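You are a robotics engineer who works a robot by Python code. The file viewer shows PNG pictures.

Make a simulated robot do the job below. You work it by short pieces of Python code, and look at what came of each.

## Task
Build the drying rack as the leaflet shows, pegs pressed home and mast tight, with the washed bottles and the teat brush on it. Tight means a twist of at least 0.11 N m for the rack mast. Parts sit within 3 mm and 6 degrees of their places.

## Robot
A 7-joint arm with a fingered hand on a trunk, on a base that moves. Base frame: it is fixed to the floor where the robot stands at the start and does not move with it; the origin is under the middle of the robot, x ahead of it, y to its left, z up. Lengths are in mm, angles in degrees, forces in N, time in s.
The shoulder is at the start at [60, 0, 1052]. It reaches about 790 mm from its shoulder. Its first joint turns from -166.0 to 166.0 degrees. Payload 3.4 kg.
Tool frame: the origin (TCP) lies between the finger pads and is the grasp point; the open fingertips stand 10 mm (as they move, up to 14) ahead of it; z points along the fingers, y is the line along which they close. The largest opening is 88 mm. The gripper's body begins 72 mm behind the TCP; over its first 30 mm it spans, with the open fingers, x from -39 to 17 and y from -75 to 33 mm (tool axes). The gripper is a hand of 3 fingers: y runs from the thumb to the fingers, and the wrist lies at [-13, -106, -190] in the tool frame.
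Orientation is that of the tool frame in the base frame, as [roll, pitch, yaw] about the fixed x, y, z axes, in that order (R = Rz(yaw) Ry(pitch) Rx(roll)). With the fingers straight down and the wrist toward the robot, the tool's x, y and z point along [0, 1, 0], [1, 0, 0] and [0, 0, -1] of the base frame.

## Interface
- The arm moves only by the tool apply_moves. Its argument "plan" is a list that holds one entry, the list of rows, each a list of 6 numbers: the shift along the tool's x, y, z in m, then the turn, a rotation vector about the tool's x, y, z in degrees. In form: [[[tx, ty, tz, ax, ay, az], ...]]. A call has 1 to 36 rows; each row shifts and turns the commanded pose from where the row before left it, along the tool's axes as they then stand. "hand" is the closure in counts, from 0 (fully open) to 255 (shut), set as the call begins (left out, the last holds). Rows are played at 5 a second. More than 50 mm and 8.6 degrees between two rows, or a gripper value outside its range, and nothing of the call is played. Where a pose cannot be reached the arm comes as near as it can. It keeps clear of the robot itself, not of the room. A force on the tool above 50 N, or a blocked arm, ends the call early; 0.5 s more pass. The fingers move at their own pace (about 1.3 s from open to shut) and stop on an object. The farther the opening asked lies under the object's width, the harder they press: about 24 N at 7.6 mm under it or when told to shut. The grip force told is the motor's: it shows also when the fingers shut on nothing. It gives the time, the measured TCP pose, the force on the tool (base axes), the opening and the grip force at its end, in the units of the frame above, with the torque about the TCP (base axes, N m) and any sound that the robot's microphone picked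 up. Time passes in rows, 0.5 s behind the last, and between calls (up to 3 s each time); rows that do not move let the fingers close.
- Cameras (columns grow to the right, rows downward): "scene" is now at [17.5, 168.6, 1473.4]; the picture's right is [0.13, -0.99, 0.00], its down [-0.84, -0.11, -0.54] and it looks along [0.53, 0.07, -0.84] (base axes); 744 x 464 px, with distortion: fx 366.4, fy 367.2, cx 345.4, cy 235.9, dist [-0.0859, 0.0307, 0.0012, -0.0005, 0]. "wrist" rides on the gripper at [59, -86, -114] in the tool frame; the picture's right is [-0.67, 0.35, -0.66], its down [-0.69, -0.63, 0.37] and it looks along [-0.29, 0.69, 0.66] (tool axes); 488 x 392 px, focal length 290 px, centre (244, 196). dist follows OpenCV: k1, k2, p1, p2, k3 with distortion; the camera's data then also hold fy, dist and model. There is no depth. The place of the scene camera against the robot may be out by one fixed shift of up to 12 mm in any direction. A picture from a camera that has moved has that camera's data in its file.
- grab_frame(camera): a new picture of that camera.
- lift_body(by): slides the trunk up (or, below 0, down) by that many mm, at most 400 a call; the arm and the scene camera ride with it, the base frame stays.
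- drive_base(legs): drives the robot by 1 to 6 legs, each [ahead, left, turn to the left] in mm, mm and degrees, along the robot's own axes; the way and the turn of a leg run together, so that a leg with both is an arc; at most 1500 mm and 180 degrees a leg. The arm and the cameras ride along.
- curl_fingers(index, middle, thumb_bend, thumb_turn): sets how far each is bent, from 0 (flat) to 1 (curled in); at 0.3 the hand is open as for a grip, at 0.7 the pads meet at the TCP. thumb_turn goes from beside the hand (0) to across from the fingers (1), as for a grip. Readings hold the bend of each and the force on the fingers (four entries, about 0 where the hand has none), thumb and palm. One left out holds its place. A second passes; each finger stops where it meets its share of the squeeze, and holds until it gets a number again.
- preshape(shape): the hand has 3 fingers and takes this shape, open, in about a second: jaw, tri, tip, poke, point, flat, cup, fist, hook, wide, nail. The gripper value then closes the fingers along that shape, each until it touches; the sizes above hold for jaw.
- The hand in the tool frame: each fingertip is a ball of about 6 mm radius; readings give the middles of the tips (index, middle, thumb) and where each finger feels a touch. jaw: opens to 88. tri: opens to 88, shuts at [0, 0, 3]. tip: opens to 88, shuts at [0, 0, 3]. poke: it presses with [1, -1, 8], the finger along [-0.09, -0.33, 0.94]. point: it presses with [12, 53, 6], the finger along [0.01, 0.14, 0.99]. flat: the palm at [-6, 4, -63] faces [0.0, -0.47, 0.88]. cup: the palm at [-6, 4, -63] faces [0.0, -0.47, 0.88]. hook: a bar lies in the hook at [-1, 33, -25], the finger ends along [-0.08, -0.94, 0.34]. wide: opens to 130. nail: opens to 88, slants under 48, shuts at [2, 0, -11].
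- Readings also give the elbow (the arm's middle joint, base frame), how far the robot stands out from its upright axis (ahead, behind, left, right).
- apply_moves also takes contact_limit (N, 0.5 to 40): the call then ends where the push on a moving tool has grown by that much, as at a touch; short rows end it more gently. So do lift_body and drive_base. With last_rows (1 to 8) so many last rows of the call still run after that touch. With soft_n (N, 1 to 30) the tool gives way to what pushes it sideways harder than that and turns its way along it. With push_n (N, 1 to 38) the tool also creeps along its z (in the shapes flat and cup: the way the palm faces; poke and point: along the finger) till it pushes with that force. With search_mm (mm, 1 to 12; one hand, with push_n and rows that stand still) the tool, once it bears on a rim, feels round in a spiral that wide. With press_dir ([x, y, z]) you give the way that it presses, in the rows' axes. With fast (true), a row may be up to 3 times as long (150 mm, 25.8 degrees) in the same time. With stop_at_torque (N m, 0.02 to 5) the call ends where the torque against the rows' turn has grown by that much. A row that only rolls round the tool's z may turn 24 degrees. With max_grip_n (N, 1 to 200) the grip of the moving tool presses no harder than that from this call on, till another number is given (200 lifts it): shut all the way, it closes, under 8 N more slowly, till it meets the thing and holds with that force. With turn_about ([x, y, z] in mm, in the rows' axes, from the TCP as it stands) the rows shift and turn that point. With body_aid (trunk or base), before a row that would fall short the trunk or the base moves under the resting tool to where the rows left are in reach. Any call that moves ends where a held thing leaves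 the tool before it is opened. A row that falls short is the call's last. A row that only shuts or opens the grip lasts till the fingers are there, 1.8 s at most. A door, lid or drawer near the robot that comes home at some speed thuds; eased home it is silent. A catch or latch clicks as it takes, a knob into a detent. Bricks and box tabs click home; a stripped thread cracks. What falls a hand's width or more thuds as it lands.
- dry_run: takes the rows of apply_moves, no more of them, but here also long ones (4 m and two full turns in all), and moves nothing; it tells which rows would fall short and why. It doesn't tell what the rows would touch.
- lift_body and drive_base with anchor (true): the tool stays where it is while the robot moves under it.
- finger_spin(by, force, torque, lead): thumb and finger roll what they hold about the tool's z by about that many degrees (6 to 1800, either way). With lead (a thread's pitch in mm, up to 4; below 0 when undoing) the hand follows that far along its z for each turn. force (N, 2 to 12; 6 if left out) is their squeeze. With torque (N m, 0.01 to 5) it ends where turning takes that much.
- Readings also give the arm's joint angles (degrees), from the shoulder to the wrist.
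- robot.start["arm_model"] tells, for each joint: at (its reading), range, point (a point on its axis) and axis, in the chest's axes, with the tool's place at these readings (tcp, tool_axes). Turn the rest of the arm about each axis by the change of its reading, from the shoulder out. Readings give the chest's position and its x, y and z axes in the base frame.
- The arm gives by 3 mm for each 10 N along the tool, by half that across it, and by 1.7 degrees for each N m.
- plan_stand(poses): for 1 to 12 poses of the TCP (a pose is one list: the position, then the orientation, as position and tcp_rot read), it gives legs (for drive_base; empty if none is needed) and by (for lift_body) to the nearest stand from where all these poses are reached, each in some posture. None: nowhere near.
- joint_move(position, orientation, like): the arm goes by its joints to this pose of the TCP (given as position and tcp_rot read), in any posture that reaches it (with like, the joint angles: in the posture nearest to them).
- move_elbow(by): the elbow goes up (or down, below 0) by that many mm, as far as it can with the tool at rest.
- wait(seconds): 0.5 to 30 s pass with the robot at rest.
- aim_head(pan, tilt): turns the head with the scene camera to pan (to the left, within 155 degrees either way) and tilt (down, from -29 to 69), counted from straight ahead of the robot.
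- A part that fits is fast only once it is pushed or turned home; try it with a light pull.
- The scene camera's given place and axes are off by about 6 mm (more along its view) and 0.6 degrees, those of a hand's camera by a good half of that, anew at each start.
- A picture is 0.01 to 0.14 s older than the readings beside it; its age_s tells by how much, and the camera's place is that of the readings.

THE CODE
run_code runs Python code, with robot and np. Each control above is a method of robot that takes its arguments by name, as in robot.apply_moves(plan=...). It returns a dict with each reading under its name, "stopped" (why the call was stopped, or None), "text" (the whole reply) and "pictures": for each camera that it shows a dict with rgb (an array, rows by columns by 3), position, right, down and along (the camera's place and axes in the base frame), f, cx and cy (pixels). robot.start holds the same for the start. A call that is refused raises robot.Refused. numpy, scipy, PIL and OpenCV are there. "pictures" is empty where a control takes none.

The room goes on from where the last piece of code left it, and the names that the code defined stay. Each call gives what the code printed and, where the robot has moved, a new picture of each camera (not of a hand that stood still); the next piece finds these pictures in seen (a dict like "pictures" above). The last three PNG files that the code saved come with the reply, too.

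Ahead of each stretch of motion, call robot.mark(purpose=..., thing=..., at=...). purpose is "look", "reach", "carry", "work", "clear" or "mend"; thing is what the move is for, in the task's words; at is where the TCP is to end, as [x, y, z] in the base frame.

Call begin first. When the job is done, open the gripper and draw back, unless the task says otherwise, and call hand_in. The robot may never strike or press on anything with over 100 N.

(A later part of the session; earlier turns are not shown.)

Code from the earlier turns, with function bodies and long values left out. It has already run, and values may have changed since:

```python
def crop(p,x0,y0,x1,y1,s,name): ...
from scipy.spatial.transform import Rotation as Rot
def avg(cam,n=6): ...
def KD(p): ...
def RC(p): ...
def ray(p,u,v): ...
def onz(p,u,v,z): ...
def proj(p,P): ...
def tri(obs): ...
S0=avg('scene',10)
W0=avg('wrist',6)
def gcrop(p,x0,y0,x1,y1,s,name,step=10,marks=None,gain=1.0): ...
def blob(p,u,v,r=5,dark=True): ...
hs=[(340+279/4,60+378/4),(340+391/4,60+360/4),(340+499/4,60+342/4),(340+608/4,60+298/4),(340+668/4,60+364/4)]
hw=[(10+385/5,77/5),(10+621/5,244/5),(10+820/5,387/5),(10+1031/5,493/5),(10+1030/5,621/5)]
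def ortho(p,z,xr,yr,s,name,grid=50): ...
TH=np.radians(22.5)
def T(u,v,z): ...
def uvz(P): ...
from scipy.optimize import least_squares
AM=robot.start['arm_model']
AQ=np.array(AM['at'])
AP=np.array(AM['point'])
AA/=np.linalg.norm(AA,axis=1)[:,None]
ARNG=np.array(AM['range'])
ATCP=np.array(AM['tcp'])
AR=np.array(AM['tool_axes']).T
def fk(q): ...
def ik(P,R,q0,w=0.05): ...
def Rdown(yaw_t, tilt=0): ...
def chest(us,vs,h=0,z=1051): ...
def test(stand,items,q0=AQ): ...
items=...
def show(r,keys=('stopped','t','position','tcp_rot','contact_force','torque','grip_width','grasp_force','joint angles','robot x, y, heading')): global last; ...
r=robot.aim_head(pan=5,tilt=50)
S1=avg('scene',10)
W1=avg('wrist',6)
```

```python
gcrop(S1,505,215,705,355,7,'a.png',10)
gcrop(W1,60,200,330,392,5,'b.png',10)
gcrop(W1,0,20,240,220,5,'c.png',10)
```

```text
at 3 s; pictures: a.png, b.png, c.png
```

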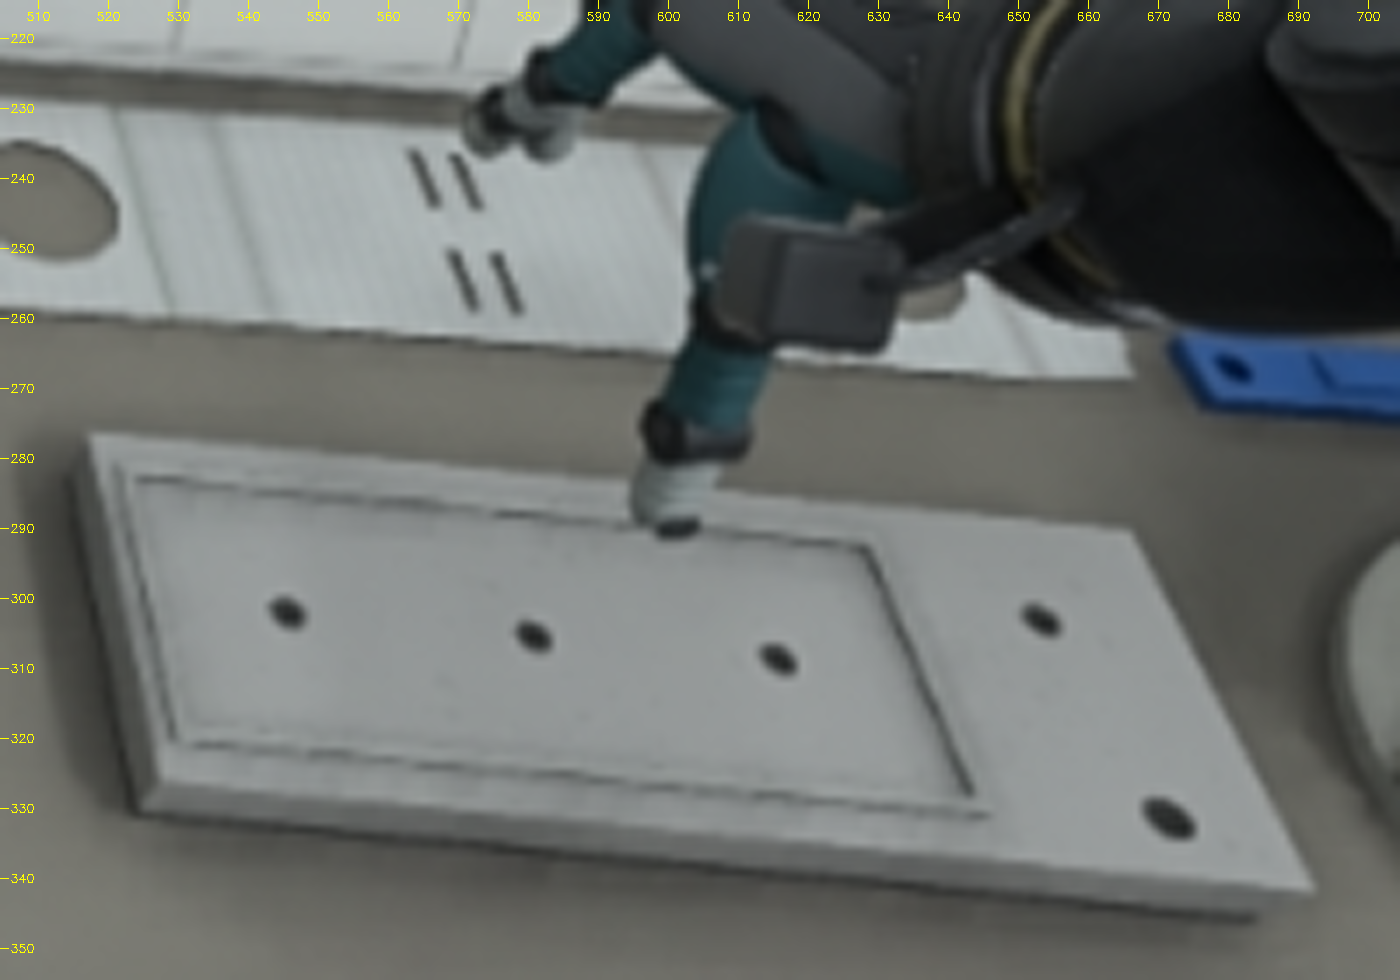

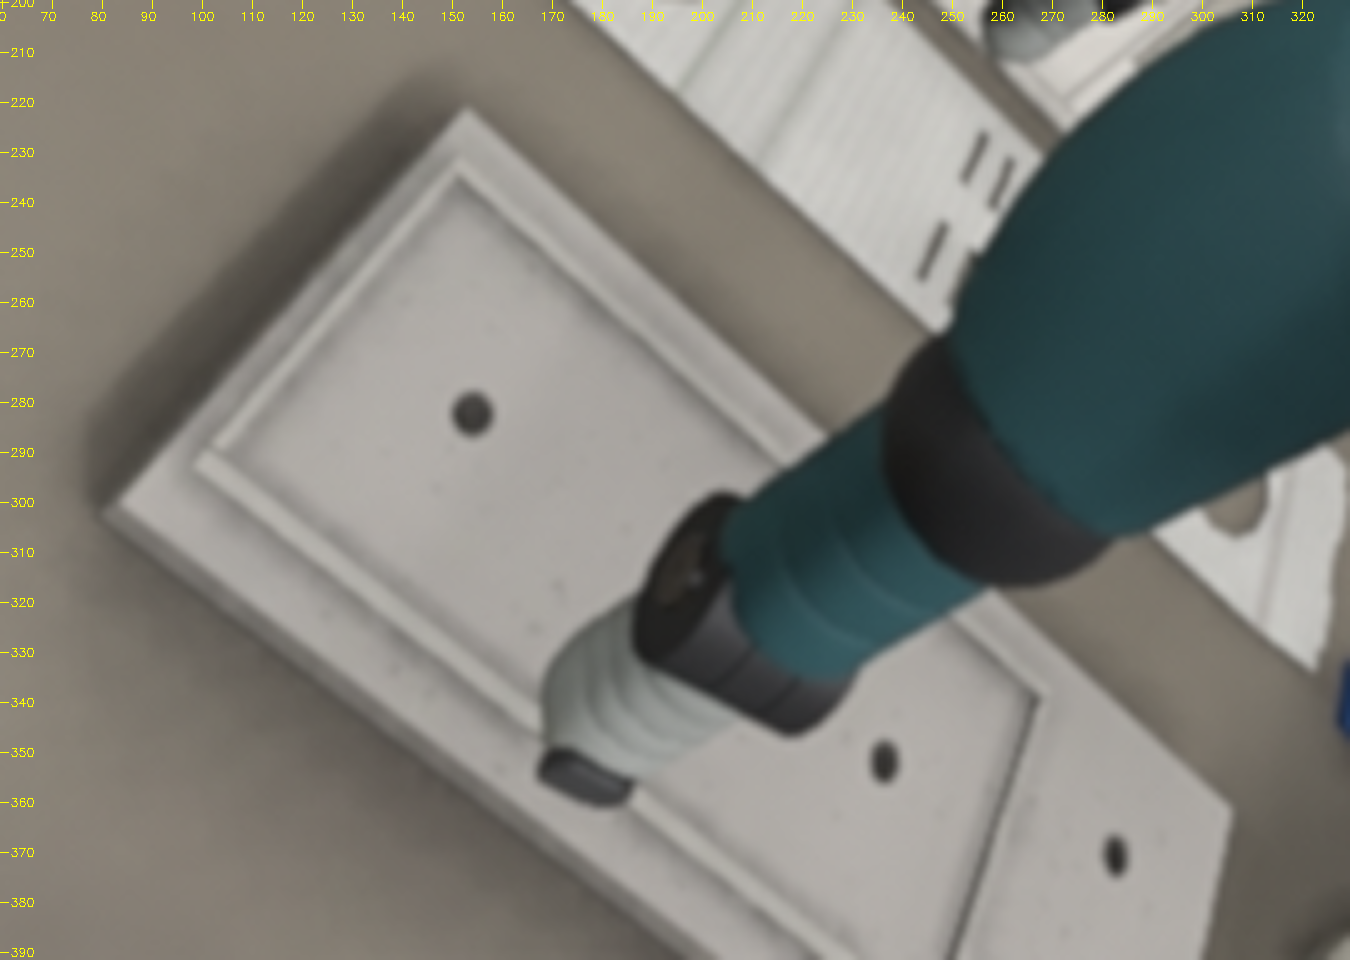

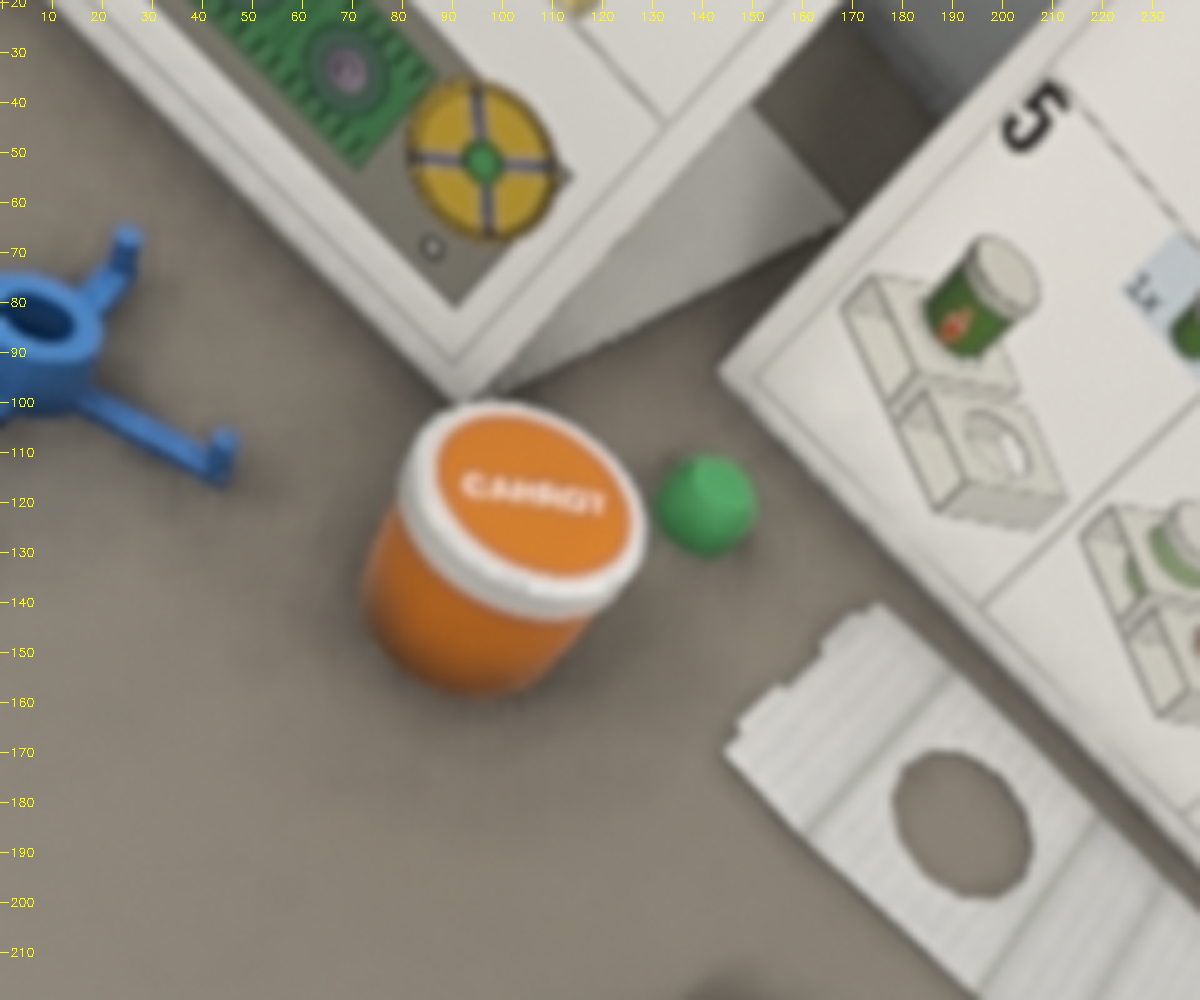

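```python
IM={'S0':S0,'S1':S1,'W0':W0,'W1':W1}
OBS={}
def ob(name,im,u,v,sig=0.7): OBS.setdefault(name,{})[im]=(float(u),float(v),sig)
def cp(x0,y0,s): return lambda X,Y:(x0+X/s-.5,y0+Y/s-.5)
for n,a,b in zip(['h1','h2','h3','hm','hb'],hs,hw):
    ob(n,'S0',*blob(S0,*a,r=4),0.25);ob(n,'W0',*blob(W0,*b,r=5),0.25)
c=cp(505,215,7)
for n,a in zip(['h1','h2','h3','hm','hb'],[(288,612),(533,636),(778,659),(1041,620),(1169,818)]): ob(n,'S1',*blob(S1,*c(*a),r=5),0.25)
ob('bBL','S1',*c(88,432));ob('bBR','S1',*c(1133,530));ob('bFR','S1',*c(1316,890));ob('bFL','S1',*c(162,780));ob('bFLlow','S1',*c(140,812))
for n,a in zip(['sl1','sl2','sl3','sl4'],[(425,178),(466,181),(463,280),(507,283)]): ob(n,'S1',*c(*a),0.4)
ob('barhole','S1',*c(1235,368),.5)
c=cp(60,200,5)
for n,a in zip(['h1','h3','hm'],[(472,413),(884,761),(1116,855)]): ob(n,'W1',*blob(W1,*c(*a),r=7),0.25)
ob('bBL','W1',*c(467,105));ob('bBR','W1',*c(1235,808));ob('bFL','W1',*c(120,503));ob('bFLlow','W1',*c(100,513))
for n,a in zip(['sl1','sl2','sl3'],[(974,157),(1002,182),(932,251)]): ob(n,'W1',*c(*a),0.4)
c=cp(10,0,5)
ob('bBR','W0',*c(1128,497));ob('bFR','W0',*c(1095,705));ob('bFL','W0',*c(102,50));ob('bFLlow','W0',*c(92,118));ob('barhole','W0',*c(1253,509),.5)
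for n,a in zip(['sl1','sl2','sl3','sl4'],[(806,70),(837,96),(785,129),(817,153)]): ob(n,'W0',*c(*a),0.4)
ob('cardR','W0',*c(1094,336),.5)
c=cp(340,60,4)
ob('bBL','S0',*c(176,326));ob('bBR','S0',*c(641,253));ob('bFR','S0',*c(726,377));ob('bFL','S0',*c(232,462));ob('bFLlow','S0',*c(232,484));ob('barhole','S0',*c(681,181),.5)
for n,a in zip(['sl1','sl2','sl3','sl4'],[(318,184),(338,181),(343,224),(363,220)]): ob(n,'S0',*c(*a),0.4)
ob('cardR','S0',*c(531,171),.5);ob('cardL','S0',*c(140,237),.5)
c=cp(0,20,5)
ob('cardL','W1',*c(962,824),.5);ob('cross','W1',*c(41,316),.6);ob('carrot','W1',*c(535,494),.7);ob('knob','W1',*c(707,505),1.0);ob('lfknob','W1',*c(482,161),.5);ob('lfbrush','W1',*c(432,247),.5);ob('lf2BL','W1',*c(717,371),.8);ob('crossR','W1',*c(225,436),.7);ob('crossB','W1',*c(127,234),.7)
ob('cardL','S1',*blob(S1,511,243,r=14),.6)
c=cp(375,215,7)
ob('cross','S1',*c(281,353),.4);ob('carrot','S1',*c(614,222),.5);ob('knob','S1',*c(593,128),.8);ob('lfknob','S1',*c(343,46),.5);ob('lfbrush','S1',*c(344,124),.5);ob('lf2BL','S1',*c(489,28),.8);ob('dish','S1',*c(228,770),.4);ob('crossR','S1',*c(394,344),.7);ob('crossB','S1',*c(235,266),.7);ob('crossL','S1',*c(158,392),.7);ob('crossF','S1',*c(326,468),.7)
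c=cp(20,80,4)
ob('cross','S0',*c(1102,301),.4);ob('carrot','S0',*c(1244,190),.5);ob('lfknob','S0',*c(1095,148),.6);ob('lfbrush','S0',*c(1110,189),.6);ob('lf2BL','S0',*c(1177,134),.8);ob('dish','S0',*c(1113,483),.4);ob('crossR','S0',*c(1161,286),.7);ob('crossB','S0',*c(1071,274),.7);ob('crossL','S0',*c(1047,334),.7)
c=cp(110,130,8)
for n,a in {'m1':(244,490),'m2':(489,444),'m3':(735,400),'mBL':(127,412),'mBR':(858,279),'mFL':(103,620),'pea':(1056,172),'mast':(188,152),'p1':(541,353),'p2':(739,313),'p3':(936,270),'brush':(143,447),'kFL':(192,724),'kFR':(1118,533),'kBR':(1100,415),'p1f':(652,560),'p2f':(834,521),'p3f':(1014,483)}.items(): ob(n,'S0',*c(*a),.5)
c=cp(220,220,8)
for n,a in {'m1':(226,291),'m2':(473,317),'m3':(726,342),'mBL':(138,168),'mBR':(885,243),'mFL':(54,393),'pea':(1123,226),'mast':(292,86),'p1':(566,334),'p2':(777,351),'p3':(994,366),'brush':(152,311),'kFL':(107,567),'kFR':(1088,648),'kBR':(1103,496),'p1f':(603,532),'p2f':(799,547),'p3f':(995,563)}.items(): ob(n,'S1',*c(*a),.5)
BIAS={'S':np.zeros(6),'W':np.zeros(6)}
def corr(p,b):
    R=RC(p);Uq,_,Vq=np.linalg.svd(R);R=Uq@Vq
    R2=R@Rot.from_rotvec(np.radians(b[3:6])).as_matrix()
    q=dict(p);q['position']=np.array(p['position'])+R@b[:3];q['right'],q['down'],q['along']=R2.T
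    return q
PLANES=[['h1','h2','h3','hm','hb','bBL','bBR','bFR','bFL'],['sl1','sl2','sl3','sl4','cardL','cardR'],['m1','m2','m3','mBL','mBR','mFL'],['p1','p2','p3'],['p1f','p2f','p3f'],['kFL','kFR','kBR']]
PT={}
EXTRA=[]
def BA(verbose=True):
    global PT
    names=[n for n in OBS if len(OBS[n])>=2];ims=list(IM)
    X0=[PT[n] if n in PT else tri([(corr(IM[i],BIAS[i[0]]),u,v) for i,(u,v,s) in OBS[n].items()])[0] for n in names]
    idx={n:k for k,n in enumerate(names)}
    per={i:[(idx[n],)+OBS[n][i] for n in names if i in OBS[n]] for i in ims}
    ims=[i for i in ims if per[i]];ni=len(ims)
    def f(x,det=False):
        b={'S':x[:6],'W':x[6:12]};j=x[12:12+6*ni].reshape(-1,6);X=x[12+6*ni:].reshape(-1,3);res=[];d={}
        for k,i in enumerate(ims):
            a=np.array(per[i]);q=corr(IM[i],b[i[0]]+j[k])
            e=(proj(q,X[a[:,0].astype(int)])-a[:,1:3]);res.append((e/a[:,3:4]).ravel());d[i]=(a[:,0].astype(int),e)
        res+=[x[:3]/8,x[3:6]/.6,x[6:9]/3,x[9:12]/.4,(j/np.array([.3,.3,.3,.04,.04,.04])).ravel()]
        for pl in PLANES:
            z=X[[idx[n] for n in pl if n in idx],2]
            if len(z)>1: res.append((z-z.mean())/.3)
        for g in EXTRA: res.append(np.atleast_1d(g({n:X[k] for n,k in idx.items()},b)))
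        return d if det else np.concatenate(res)
    s=least_squares(f,np.r_[BIAS['S'],BIAS['W'],np.zeros(6*ni),np.ravel(X0)],loss='soft_l1',f_scale=2.0,x_scale='jac')
    BIAS['S'],BIAS['W']=s.x[:6],s.x[6:12];X=s.x[12+6*ni:].reshape(-1,3);PT.update({n:X[k] for n,k in idx.items()})
    sd=np.sqrt(np.diag(np.linalg.inv(s.jac.T@s.jac)))
    global JIT; JIT={i:s.x[12+6*k:18+6*k] for k,i in enumerate(ims)}
    print('bias S',np.round(s.x[:6],2).tolist(),'W',np.round(s.x[6:12],2).tolist(),'\n sd',np.round(sd[:12],2).tolist())
    d=f(s.x,True)
    for i in ims:
        k,e=d[i];m=np.linalg.norm(e,axis=1);print(i,'rms %.2f'%np.sqrt((m**2).mean()),[(names[a],round(float(b),1)) for a,b in zip(k,m) if b>1.2])
    if verbose:
        for n in (names if verbose is True else verbose): print(f'{n:8s}',uvz(PT[n]),sd[12+6*ni+3*idx[n]:][:3])
BA()
```

```text
bias S [-2.76, -4.39, 6.68, 0.18, -0.11, -0.17] W [1.07, 0.38, -0.59, 0.23, 0.03, 0.25] 
 sd [2.32, 2.47, 2.71, 0.14, 0.15, 0.16, 2.81, 2.59, 2.9, 0.18, 0.16, 0.13]
S0 rms 0.26 []
S1 rms 0.66 [('cardL', 4.1)]
W0 rms 0.22 []
W1 rms 0.29 []
h1       [ 666.7 -163.2  840.2] [3.6 3.1 3.3]
h2       [ 664.5 -235.4  840.3] [3.8 3.3 3.3]
h3       [ 662.7 -307.5  840.3] [4.  3.5 3.3]
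hm       [ 682.5 -394.4  840.3] [4.3 3.8 3.3]
hb       [ 619.6 -402.7  840.4] [4.2 3.8 3.3]
bBL      [ 726.7 -116.3  840.3] [3.8 3.2 3.4]
bBR      [ 718.4 -438.3  840.3] [4.7 4.1 3.4]
bFR      [ 601.2 -434.2  840.3] [4.4 4.  3.3]
bFL      [ 610.  -113.7  840.3] [3.4 3.  3.3]
bFLlow   [ 611.4 -115.   818.5] [3.5 3.  3.6]
sl1      [ 860.4 -270.   817.3] [4.6 3.8 3.6]
sl2      [ 860.7 -284.8  817.3] [4.7 3.8 3.6]
sl3      [ 815.9 -270.5  817.3] [4.5 3.7 3.6]
sl4      [ 816.5 -285.1  817.3] [4.5 3.7 3.6]
barhole  [ 798.  -521.8  822.9] [6.  4.6 4.2]
cardR    [ 839.3 -424.2  817.3] [5.3 4.2 3.6]
cardL    [ 837.5 -131.   817.3] [4.3 3.4 3.6]
cross    [741.2 102.5 833.8] [3.4 2.8 3.6]
carrot   [767.6   6.1 875.7] [3.8 3.  3.9]
knob     [853.5  -9.  821.9] [5.6 3.7 5.9]
lfknob   [844.7  84.  864. ] [3.9 3.2 3.8]
lfbrush  [831.7  80.1 840.8] [3.9 3.2 3.9]
lf2BL    [901.4  22.2 818.3] [5.4 3.7 5.1]
crossR   [753.   65.5 827.8] [3.7 3.1 4.2]
crossB   [777.7 116.  827.4] [3.6 3.1 4. ]
dish     [589.3 122.8 849.2] [4.1 2.5 5.7]
crossL   [723.7 140.  832.7] [ 8.4  3.7 10.3]
m1       [741.8 478.1 818.1] [4.2 4.  5.7]
m2       [739.7 405.7 818.1] [4.3 3.7 5.7]
m3       [737.6 332.9 818.1] [4.5 3.4 5.7]
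mBL      [783.8 515.9 818.1] [4.4 4.3 5.7]
mBR      [777.  293.2 818.1] [4.9 3.4 5.7]
mFL      [702.5 516.8 818.1] [3.8 4.  5.7]
pea      [746.8 223.4 872.4] [6.5 3.8 7.6]
mast     [ 660.   401.1 1008.6] [4.5 4.5 5.9]
p1       [658.7 350.4 927.1] [3.7 3.1 4.9]
p2       [658.6 300.3 927.1] [3.8 3.  4.9]
p3       [659.4 249.7 927.1] [4.  2.8 4.9]
brush    [659.  452.  922.6] [4.5 5.  6.9]
kFL      [637.5 477.2 839.4] [3.4 3.7 5.6]
kFR      [637.4 224.3 839.4] [4.1 2.8 5.6]
kBR      [682.5 224.1 839.4] [4.4 2.9 5.6]
p1f      [654.8 349.6 847.5] [3.8 3.1 5.4]
p2f      [655.2 299.3 847.5] [3.9 3.  5.4]
p3f      [655.3 249.4 847.5] [4.1 2.9 5.4]
at 3 s; pictures: none, as the robot has not moved
```

```python
from scipy.spatial.transform import Slerp
del OBS['cardL']['S1']
def Rof(r): return Rot.from_euler('xyz',r['tcp_rot'],degrees=True).as_matrix()
def cur(): return np.array(last['position'],float),Rof(last)
def Rt(yaw,lean=0,tilt=0): return Rdown(yaw,tilt)@Rot.from_euler('y',lean,degrees=True).as_matrix()
def path(wps,start=None,vmax=42,wmax=7.5,acc=14,blend=60,vend=None):
    # wps: list of (P,R); smooth corners; returns poses, one per row
    P0,R0=start if start is not None else cur()
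    Ps=[P0]+[np.array(w[0],float) for w in wps];Rs=[R0]
    for w in wps: Rs.append(w[1] if w[1] is not None else Rs[-1])
    n=len(Ps)-1;rots=Rot.from_matrix(np.array(Rs));sl=Slerp(np.arange(n+1),rots)
    k=vmax/wmax
    L=[max(np.linalg.norm(Ps[i+1]-Ps[i]),k*np.degrees((rots[i].inv()*rots[i+1]).magnitude()),1e-6) for i in range(n)]
    def lin(s):
        i=min(int(s),n-1);return Ps[i]+(Ps[i+1]-Ps[i])*(s-i)
    bl=[0]+[min(blend if np.isscalar(blend) else blend[i-1],L[i-1]*.5,L[i]*.5) for i in range(1,n)]+[0]
    SS=[];PP=[]
    for i in range(n):
        a=i+bl[i]/L[i];b=i+1-bl[i+1]/L[i]
        for s in np.linspace(a,b,60): SS.append(s);PP.append(lin(s))
        if i<n-1 and bl[i+1]>0:
            c=i+1+bl[i+1]/L[i+1]
            for t in np.linspace(0,1,40)[1:-1]:
                SS.append((1-t)**2*b+2*t*(1-t)*(i+1)+t*t*c);PP.append((1-t)**2*lin(b)+2*t*(1-t)*Ps[i+1]+t*t*lin(c))
    SS=np.clip(np.array(SS),0,n);PP=np.array(PP);RR=sl(SS)
    d=np.maximum(np.linalg.norm(np.diff(PP,axis=0),axis=1),k*np.degrees((RR[:-1].inv()*RR[1:]).magnitude()))+1e-9
    c=np.r_[0,np.cumsum(d)];tot=c[-1]
    g=np.linspace(0,tot,2000);ae=acc if vend is None else vend
    v=np.minimum(vmax,np.minimum(np.sqrt(2*acc*g+ (acc*.3)**2),np.sqrt(2*ae*(tot-g)+(ae*.3)**2)))
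    t=np.r_[0,np.cumsum(np.diff(g)/(.5*(v[1:]+v[:-1])))];N=max(1,int(np.ceil(t[-1])))
    q=np.interp(np.linspace(0,t[-1],N+1)[1:],t,g);s=np.interp(q,c,SS)
    return [(np.array([np.interp(x,c,PP[:,j]) for j in range(3)]),sl(y).as_matrix()) for x,y in zip(q,s)],(P0,R0)
def rows_of(poses,start):
    P,R=start;rows=[]
    for p,r in poses:
        rows.append([float(x) for x in np.r_[R.T@(p-P)/1000,np.degrees(Rot.from_matrix(R.T@r).as_rotvec())]]);P,R=p,r
    return rows
def plan(wps,**k): return rows_of(*path(wps,**k))
def dry(rows):
    r=robot.dry_run(plan=[rows]);print(len(rows),'rows:',r['text'])
def run(rows,**k):
    r=robot.apply_moves(plan=[rows],**k);show(r)
    extra=[l for l in r['text'].split('\n') if not any(l.startswith(x) for x in ('t:','position','tcp_rot','contact_force','torque','grip_width','grasp_force','shape','bend','joint angles','elbow','trunk','robot x','stands','chest','head'))]
    print('  '+' | '.join(extra)); return r
Zr=[0.]*6
# leaflet plane
for n,(a,b) in {'LT':((cp(95,0,6)(10,178)),cp(250,90,6)(48,36)),'RT':(cp(95,0,6)(1174,22),cp(250,90,6)(1234,114)),'LB':(cp(95,0,6)(315,985),cp(250,90,6)(57,826)),'RB':(cp(95,0,6)(1295,815),cp(250,90,6)(1115,922))}.items():
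    ob('lf'+n,'S0',*a);ob('lf'+n,'S1',*b)
    X,e=tri([(corr(S0,BIAS['S']),*a),(corr(S1,BIAS['S']),*b)]);print(n,uvz(X),e)
Rm=Rt(88.3,lean=10);print('tool z in uvz',uvz(Rm[:,2]),'camera at grip',uvz(T(740,405,828)+Rm@[59,-86,-114]),'wrist',uvz(T(740,405,828)+Rm@[-13,-106,-190]))
rows=plan([(T(735,250,1040),Rt(75,lean=8)),(T(740,405,930),Rm),(T(740,405,828),Rm)]);dry(rows)
```

```text
LT [ 977.5  467.4 1082.6] [0.4, 0.4]
RT [ 975.    44.2 1077.3] [0.4, 0.4]
LB [839.6 474.  807.9] [3.8, 3.8]
RB [828.7  47.7 807.3] [0.5, 0.5]
tool z in uvz [-0.2  0.  -1. ] camera at grip [699.2 320.2 950.5] wrist [ 782.6  297.7 1012.9]
20 rows: every row is in reach
fingertips at the last pose, as now bent (base frame): [[508.0, 701.0, 826.0], [520.0, 707.0, 822.0], [548.0, 611.0, 826.0]]
at 3 s; pictures: scene, wrist
```

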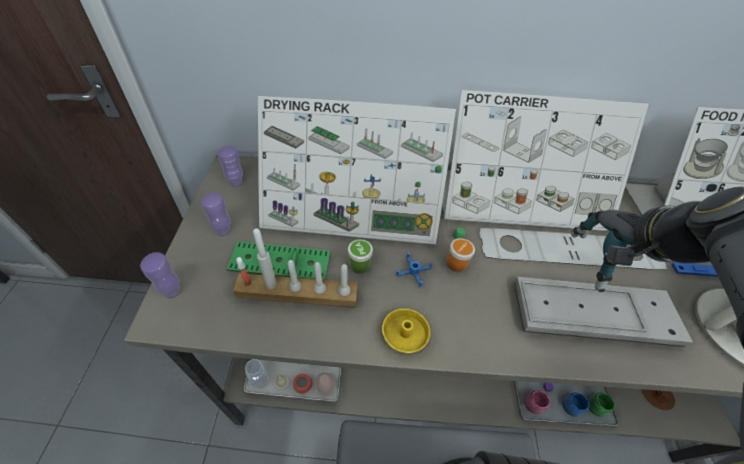

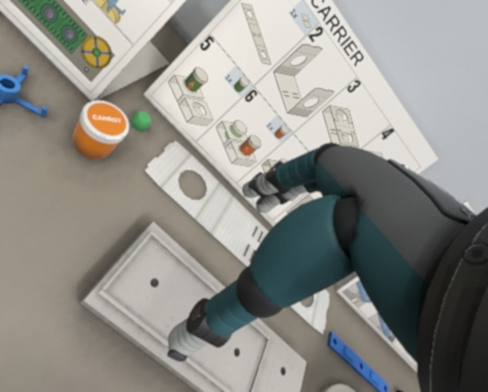

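```python
robot.mark(purpose='reach',thing='green mat',at=T(740,405,828).tolist())
r=run(plan([(T(722,270,1010),Rt(68,lean=7))]))
W2=avg('wrist',6);IM['W2']=W2
gcrop(W2,0,0,488,392,3,'a.png',20)
```

```text
stopped: None; t: 6.8; position: [565.2, 526.5, 1010.0]; tcp_rot: [179.9, -7.2, -179.3]; contact_force: [0.1, 0.3, -0.2]; torque: [-0.01, -0.04, 0.0]; grip_width: 87.4; grasp_force: 0.2; joint angles: [-20.4, 25.1, -7.0, 85.7, 43.6, 58.3, -71.0]; robot x, y, heading: [198.5, 127.1, 22.7]
  uvz [ 723.7  270.1 1010. ]
  finger forces: [0.1, 0.0, 0.0, 0.1, 0.1, 0.1] | fingertips: [[4.6, 48.4, 2.5], [-9.1, 50.5, 3.3], [-0.3, -49.5, 1.8]] | joints allow a turn about the tool's z of: [150.0, -60.0]
at 7 s; pictures: scene, wrist, a.png
```

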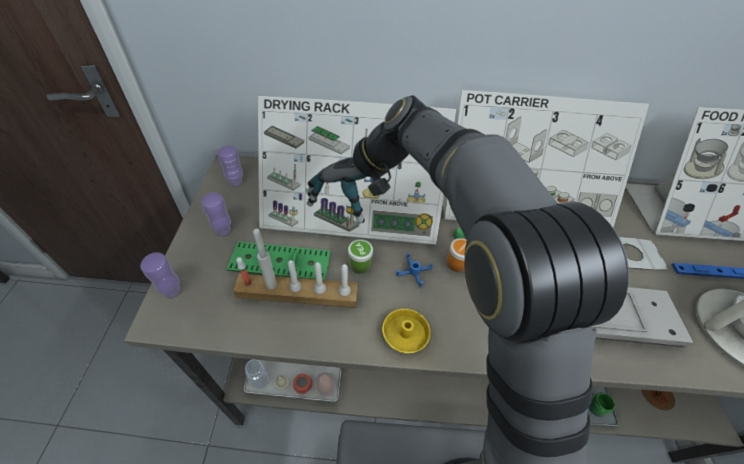

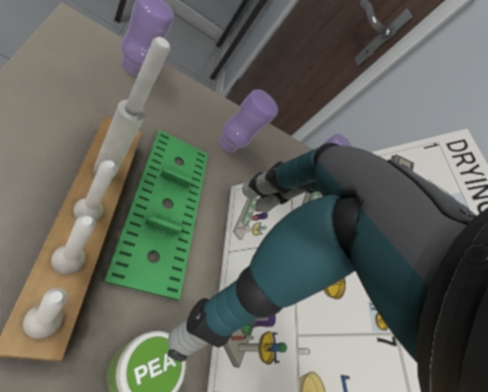

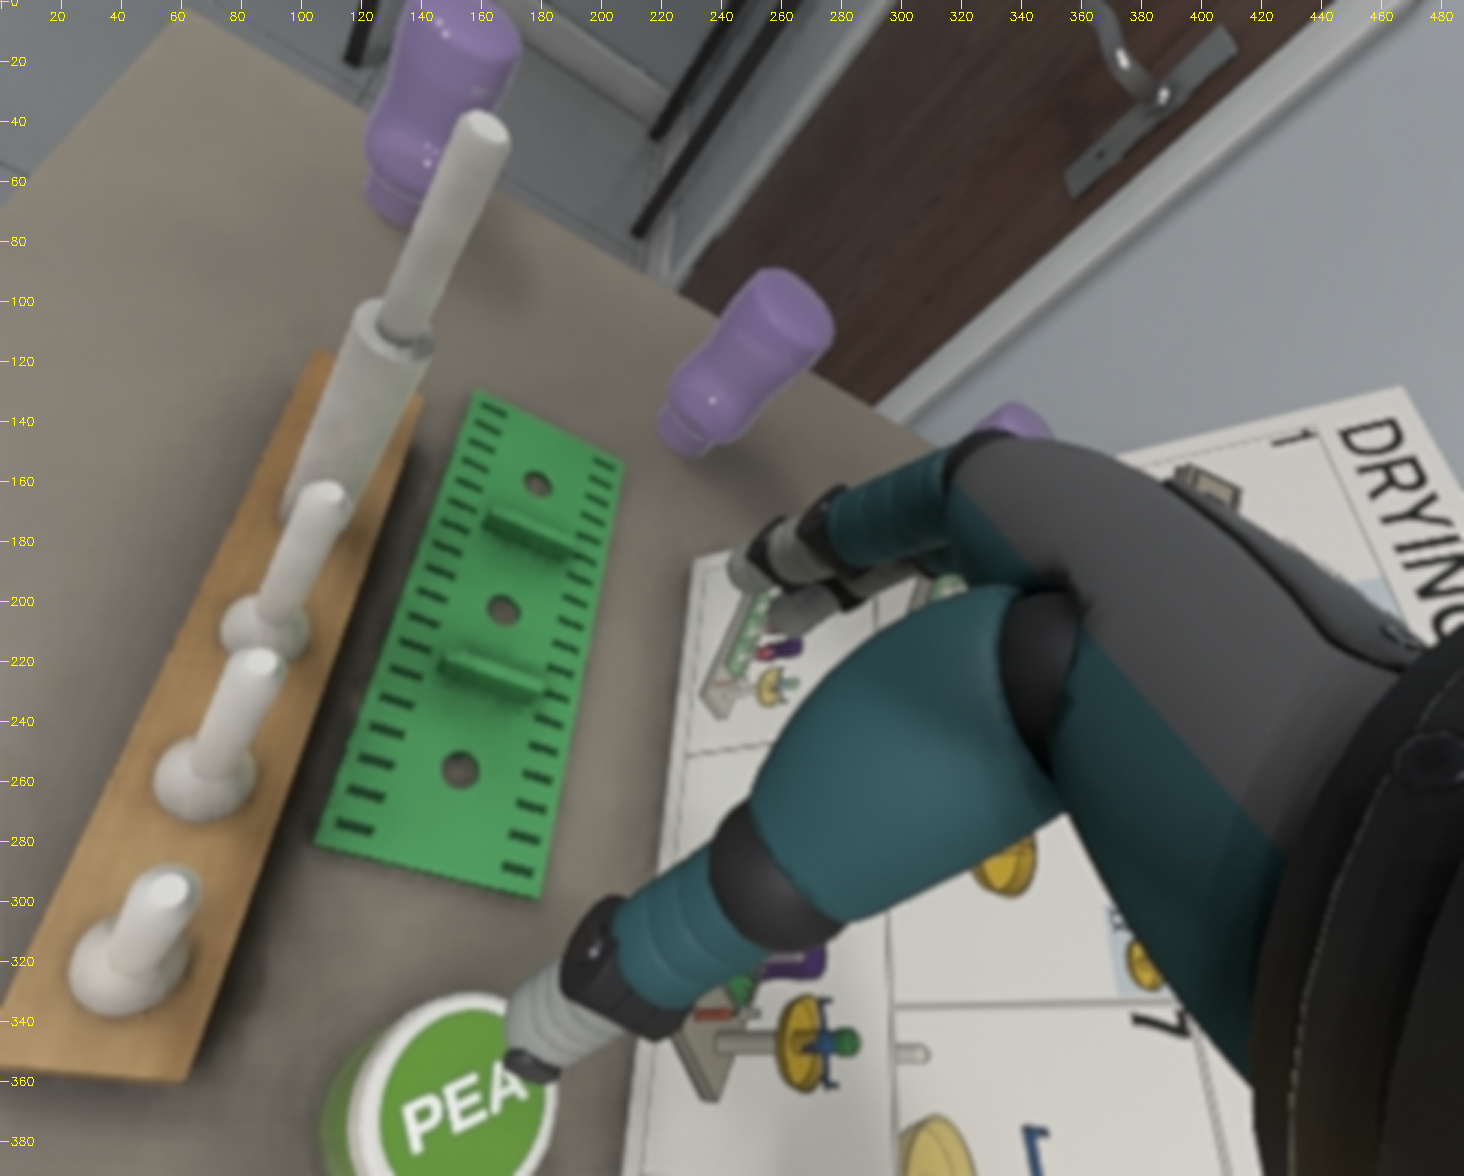

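```python
def C(i): return corr(IM[i],BIAS[i[0]]+(JIT[i] if i in JIT else 0))
gcrop(W2,90,120,220,310,7,'a.png',10,marks=proj(C('W2'),[PT[n] for n in ['m1','m2','m3','mBL','mBR','mFL']]),gain=1.3)
gcrop(W2,0,140,150,370,6,'b.png',10,marks=proj(C('W2'),[PT[n] for n in ['p1','p2','p3','p1f','p2f','p3f','kBR']]))
gcrop(W2,80,20,200,190,7,'c.png',10,marks=proj(C('W2'),[PT[n] for n in ['mast','kFL']]))
```

```text
at 7 s; pictures: a.png, b.png, c.png
```

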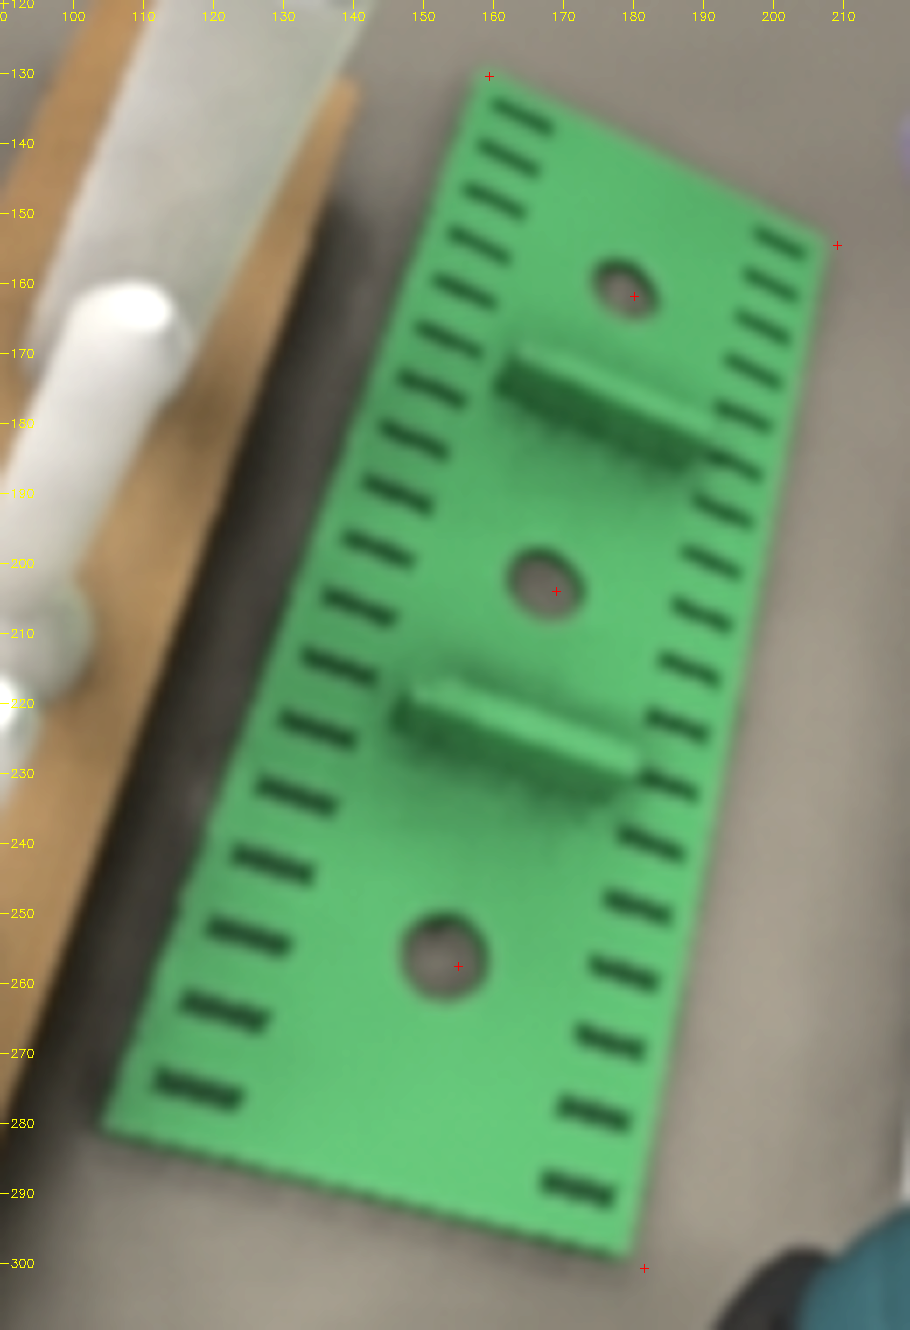

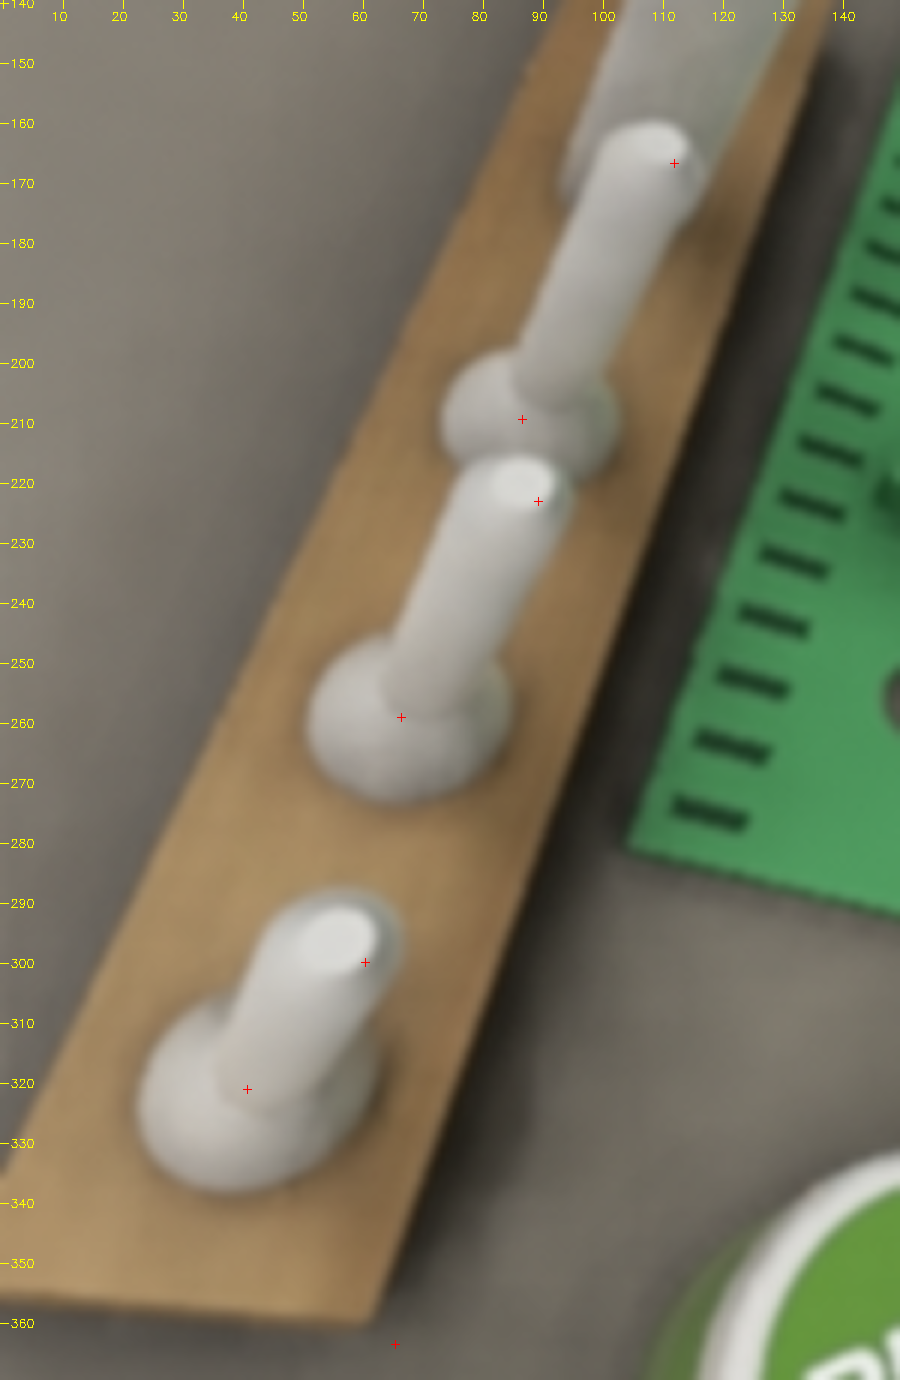

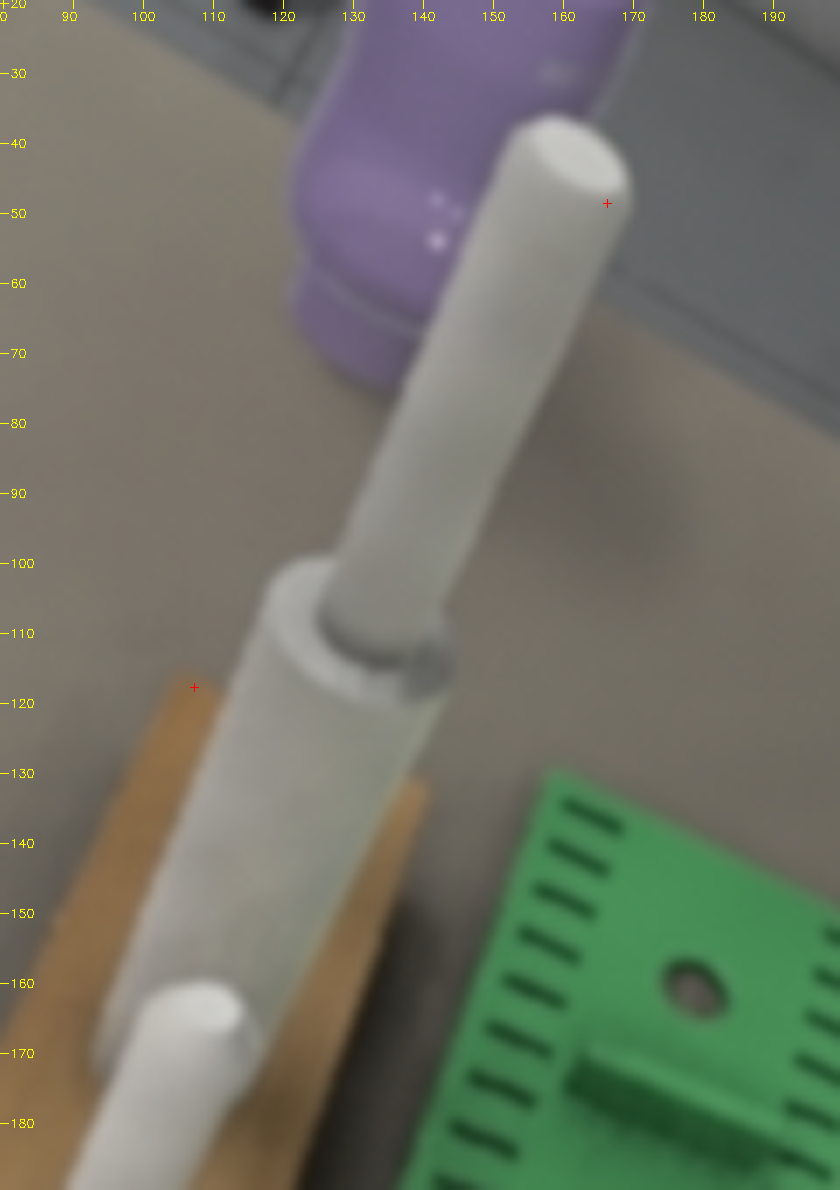

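```python
c=cp(90,120,7)
for n,a in {'m1':(624,289),'m2':(546,584),'m3':(444,957)}.items(): ob(n,'W2',*c(*a),.3)
for n,a in {'mFL':(479,62),'mBL':(832,236),'mBR':(630,1258),'mFR':(100,1128),'kBL':(358,87)}.items(): ob(n,'W2',*c(*a),.6)
c=cp(0,140,6)
for n,a in {'p1':(658,143),'p2':(524,482),'p3':(338,940)}.items(): ob(n,'W2',*c(*a),.4)
ob('kBR','W2',*c(372,1328),.6)
c=cp(80,20,7);ob('mast','W2',*c(580,154),.4);ob('kFL','W2',*c(180,668),.8)
for n in ['p1','p2','p3','mast']:
    for i in ['S0','S1']: OBS[n][i]=OBS[n][i][:2]+(1.0,)
for n in ['p1f','p2f','p3f','lfLB']: OBS.pop(n)
ob('lfLT','W2',1403/3-.5,386/3-.5,.7)
BA(['m1','m2','m3','mBL','mBR','mFL','p1','p2','p3','mast','h1','h2','h3','hm','hb','kFL','kBR','cardR'])
zm=PT['m2'][2];c=cp(90,120,7);p=C('W2')
print('mFR',uvz(onz(p,*c(100,1128),zm)))
for n,a in {'rib R base front':(388,728),'rib R base back':(612,805),'rib L base front':(494,388),'rib L base back':(690,473)}.items(): print(n,uvz(onz(p,*c(*a),zm)))
for h in (8,10,12,14): print(h,uvz(onz(p,*c(412,697),zm+h)),uvz(onz(p,*c(638,774),zm+h)),uvz(onz(p,*c(520,355),zm+h)),uvz(onz(p,*c(712,440),zm+h)),uvz(onz(p,*c(640,750),zm+h)))
```

```text
bias S [-2.65, -3.87, 5.48, 0.15, -0.04, -0.1] W [1.36, 1.82, -1.92, 0.15, 0.08, 0.29] 
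 sd [1.5, 2.22, 2.41, 0.12, 0.11, 0.14, 1.96, 2.22, 2.12, 0.15, 0.13, 0.12]
S0 rms 0.30 []
S1 rms 0.23 []
W0 rms 0.22 []
W1 rms 0.25 []
W2 rms 0.15 []
m1       [739.8 475.9 819.5] [2.1 1.8 3.8]
m2       [737.7 403.7 819.5] [2.  1.6 3.8]
m3       [735.2 331.2 819.5] [2.  1.5 3.8]
mBL      [782.3 514.2 819.5] [2.3 2.1 3.8]
mBR      [774.5 291.7 819.5] [2.2 1.6 3.9]
mFL      [700.6 515.4 819.6] [2.  1.9 3.8]
p1       [656.4 349.3 928.9] [1.7 1.4 3.5]
p2       [656.8 299.3 928.9] [1.6 1.3 3.5]
p3       [656.8 248.9 928.9] [1.6 1.3 3.5]
mast     [ 656.5  399.  1012. ] [1.8 1.8 3.2]
h1       [ 664.6 -164.2  840.9] [1.6 2.2 3.3]
h2       [ 662.3 -236.3  840.9] [1.8 2.4 3.3]
h3       [ 660.4 -308.5  840.9] [1.9 2.5 3.3]
hm       [ 680.  -395.4  841. ] [2.2 2.7 3.3]
hb       [ 617.2 -403.6  841. ] [2.1 2.6 3.3]
kFL      [635.  475.3 842.1] [1.7 1.7 3.7]
kBR      [679.4 223.2 842.1] [1.7 1.5 3.7]
cardR    [ 836.9 -425.5  817.9] [3.3 3.1 3.5]
mFR [693.7 294.3 819.5]
rib R base front [717.5 366.7 819.5]
rib R base back [757.6 365.6 819.5]
rib L base front [720.  440.3 819.5]
rib L base back [760.4 438.9 819.5]
8 [718.2 369.2 827.5] [758.4 368.5 827.5] [721.3 443.6 827.5] [760.8 442.3 827.5] [758.  373.1 827.5]
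10 [717.7 368.1 829.5] [757.7 367.5 829.5] [720.8 442.  829.5] [760.  440.7 829.5] [757.3 372.  829.5]
12 [717.3 367.  831.5] [757.  366.4 831.5] [720.3 440.4 831.5] [759.3 439.1 831.5] [756.6 370.9 831.5]
14 [716.9 365.9 833.5] [756.3 365.3 833.5] [719.9 438.8 833.5] [758.6 437.6 833.5] [755.9 369.8 833.5]
at 7 s; pictures: none, as the robot has not moved
```

```python
Rm=Rt(88.2,lean=5)
r=run(plan([(T(738,403.7,960),Rm),(T(738,403.7,895),Rm)]))
W3=avg('wrist',6);IM['W3']=W3
gcrop(W3,0,0,330,392,3,'a.png',20,marks=proj(C('W3'),[PT[n] for n in ['m1','m2','m3','mBL','mBR','mFL','kFL','brush']]))
```

```text
stopped: None; t: 8.9; position: [528.0, 654.7, 893.4]; tcp_rot: [-179.9, -4.7, -159.7]; contact_force: [-0.9, 0.6, 0.1]; torque: [0.0, 0.01, 0.0]; grip_width: 87.4; grasp_force: 0.0; joint angles: [-28.7, 56.7, -1.2, 54.9, 41.3, 58.9, -77.0]; robot x, y, heading: [198.5, 127.0, 22.7]
  uvz [738.4 402.8 893.4]
  finger forces: [0.0, 0.0, 0.1, 0.0, 0.0, 0.0] | fingertips: [[4.6, 48.4, 2.5], [-9.1, 50.5, 3.3], [-0.3, -49.5, 1.8]] | joints allow a turn about the tool's z of: [130.0, -10.0]
at 9 s; pictures: scene, wrist, a.png
```

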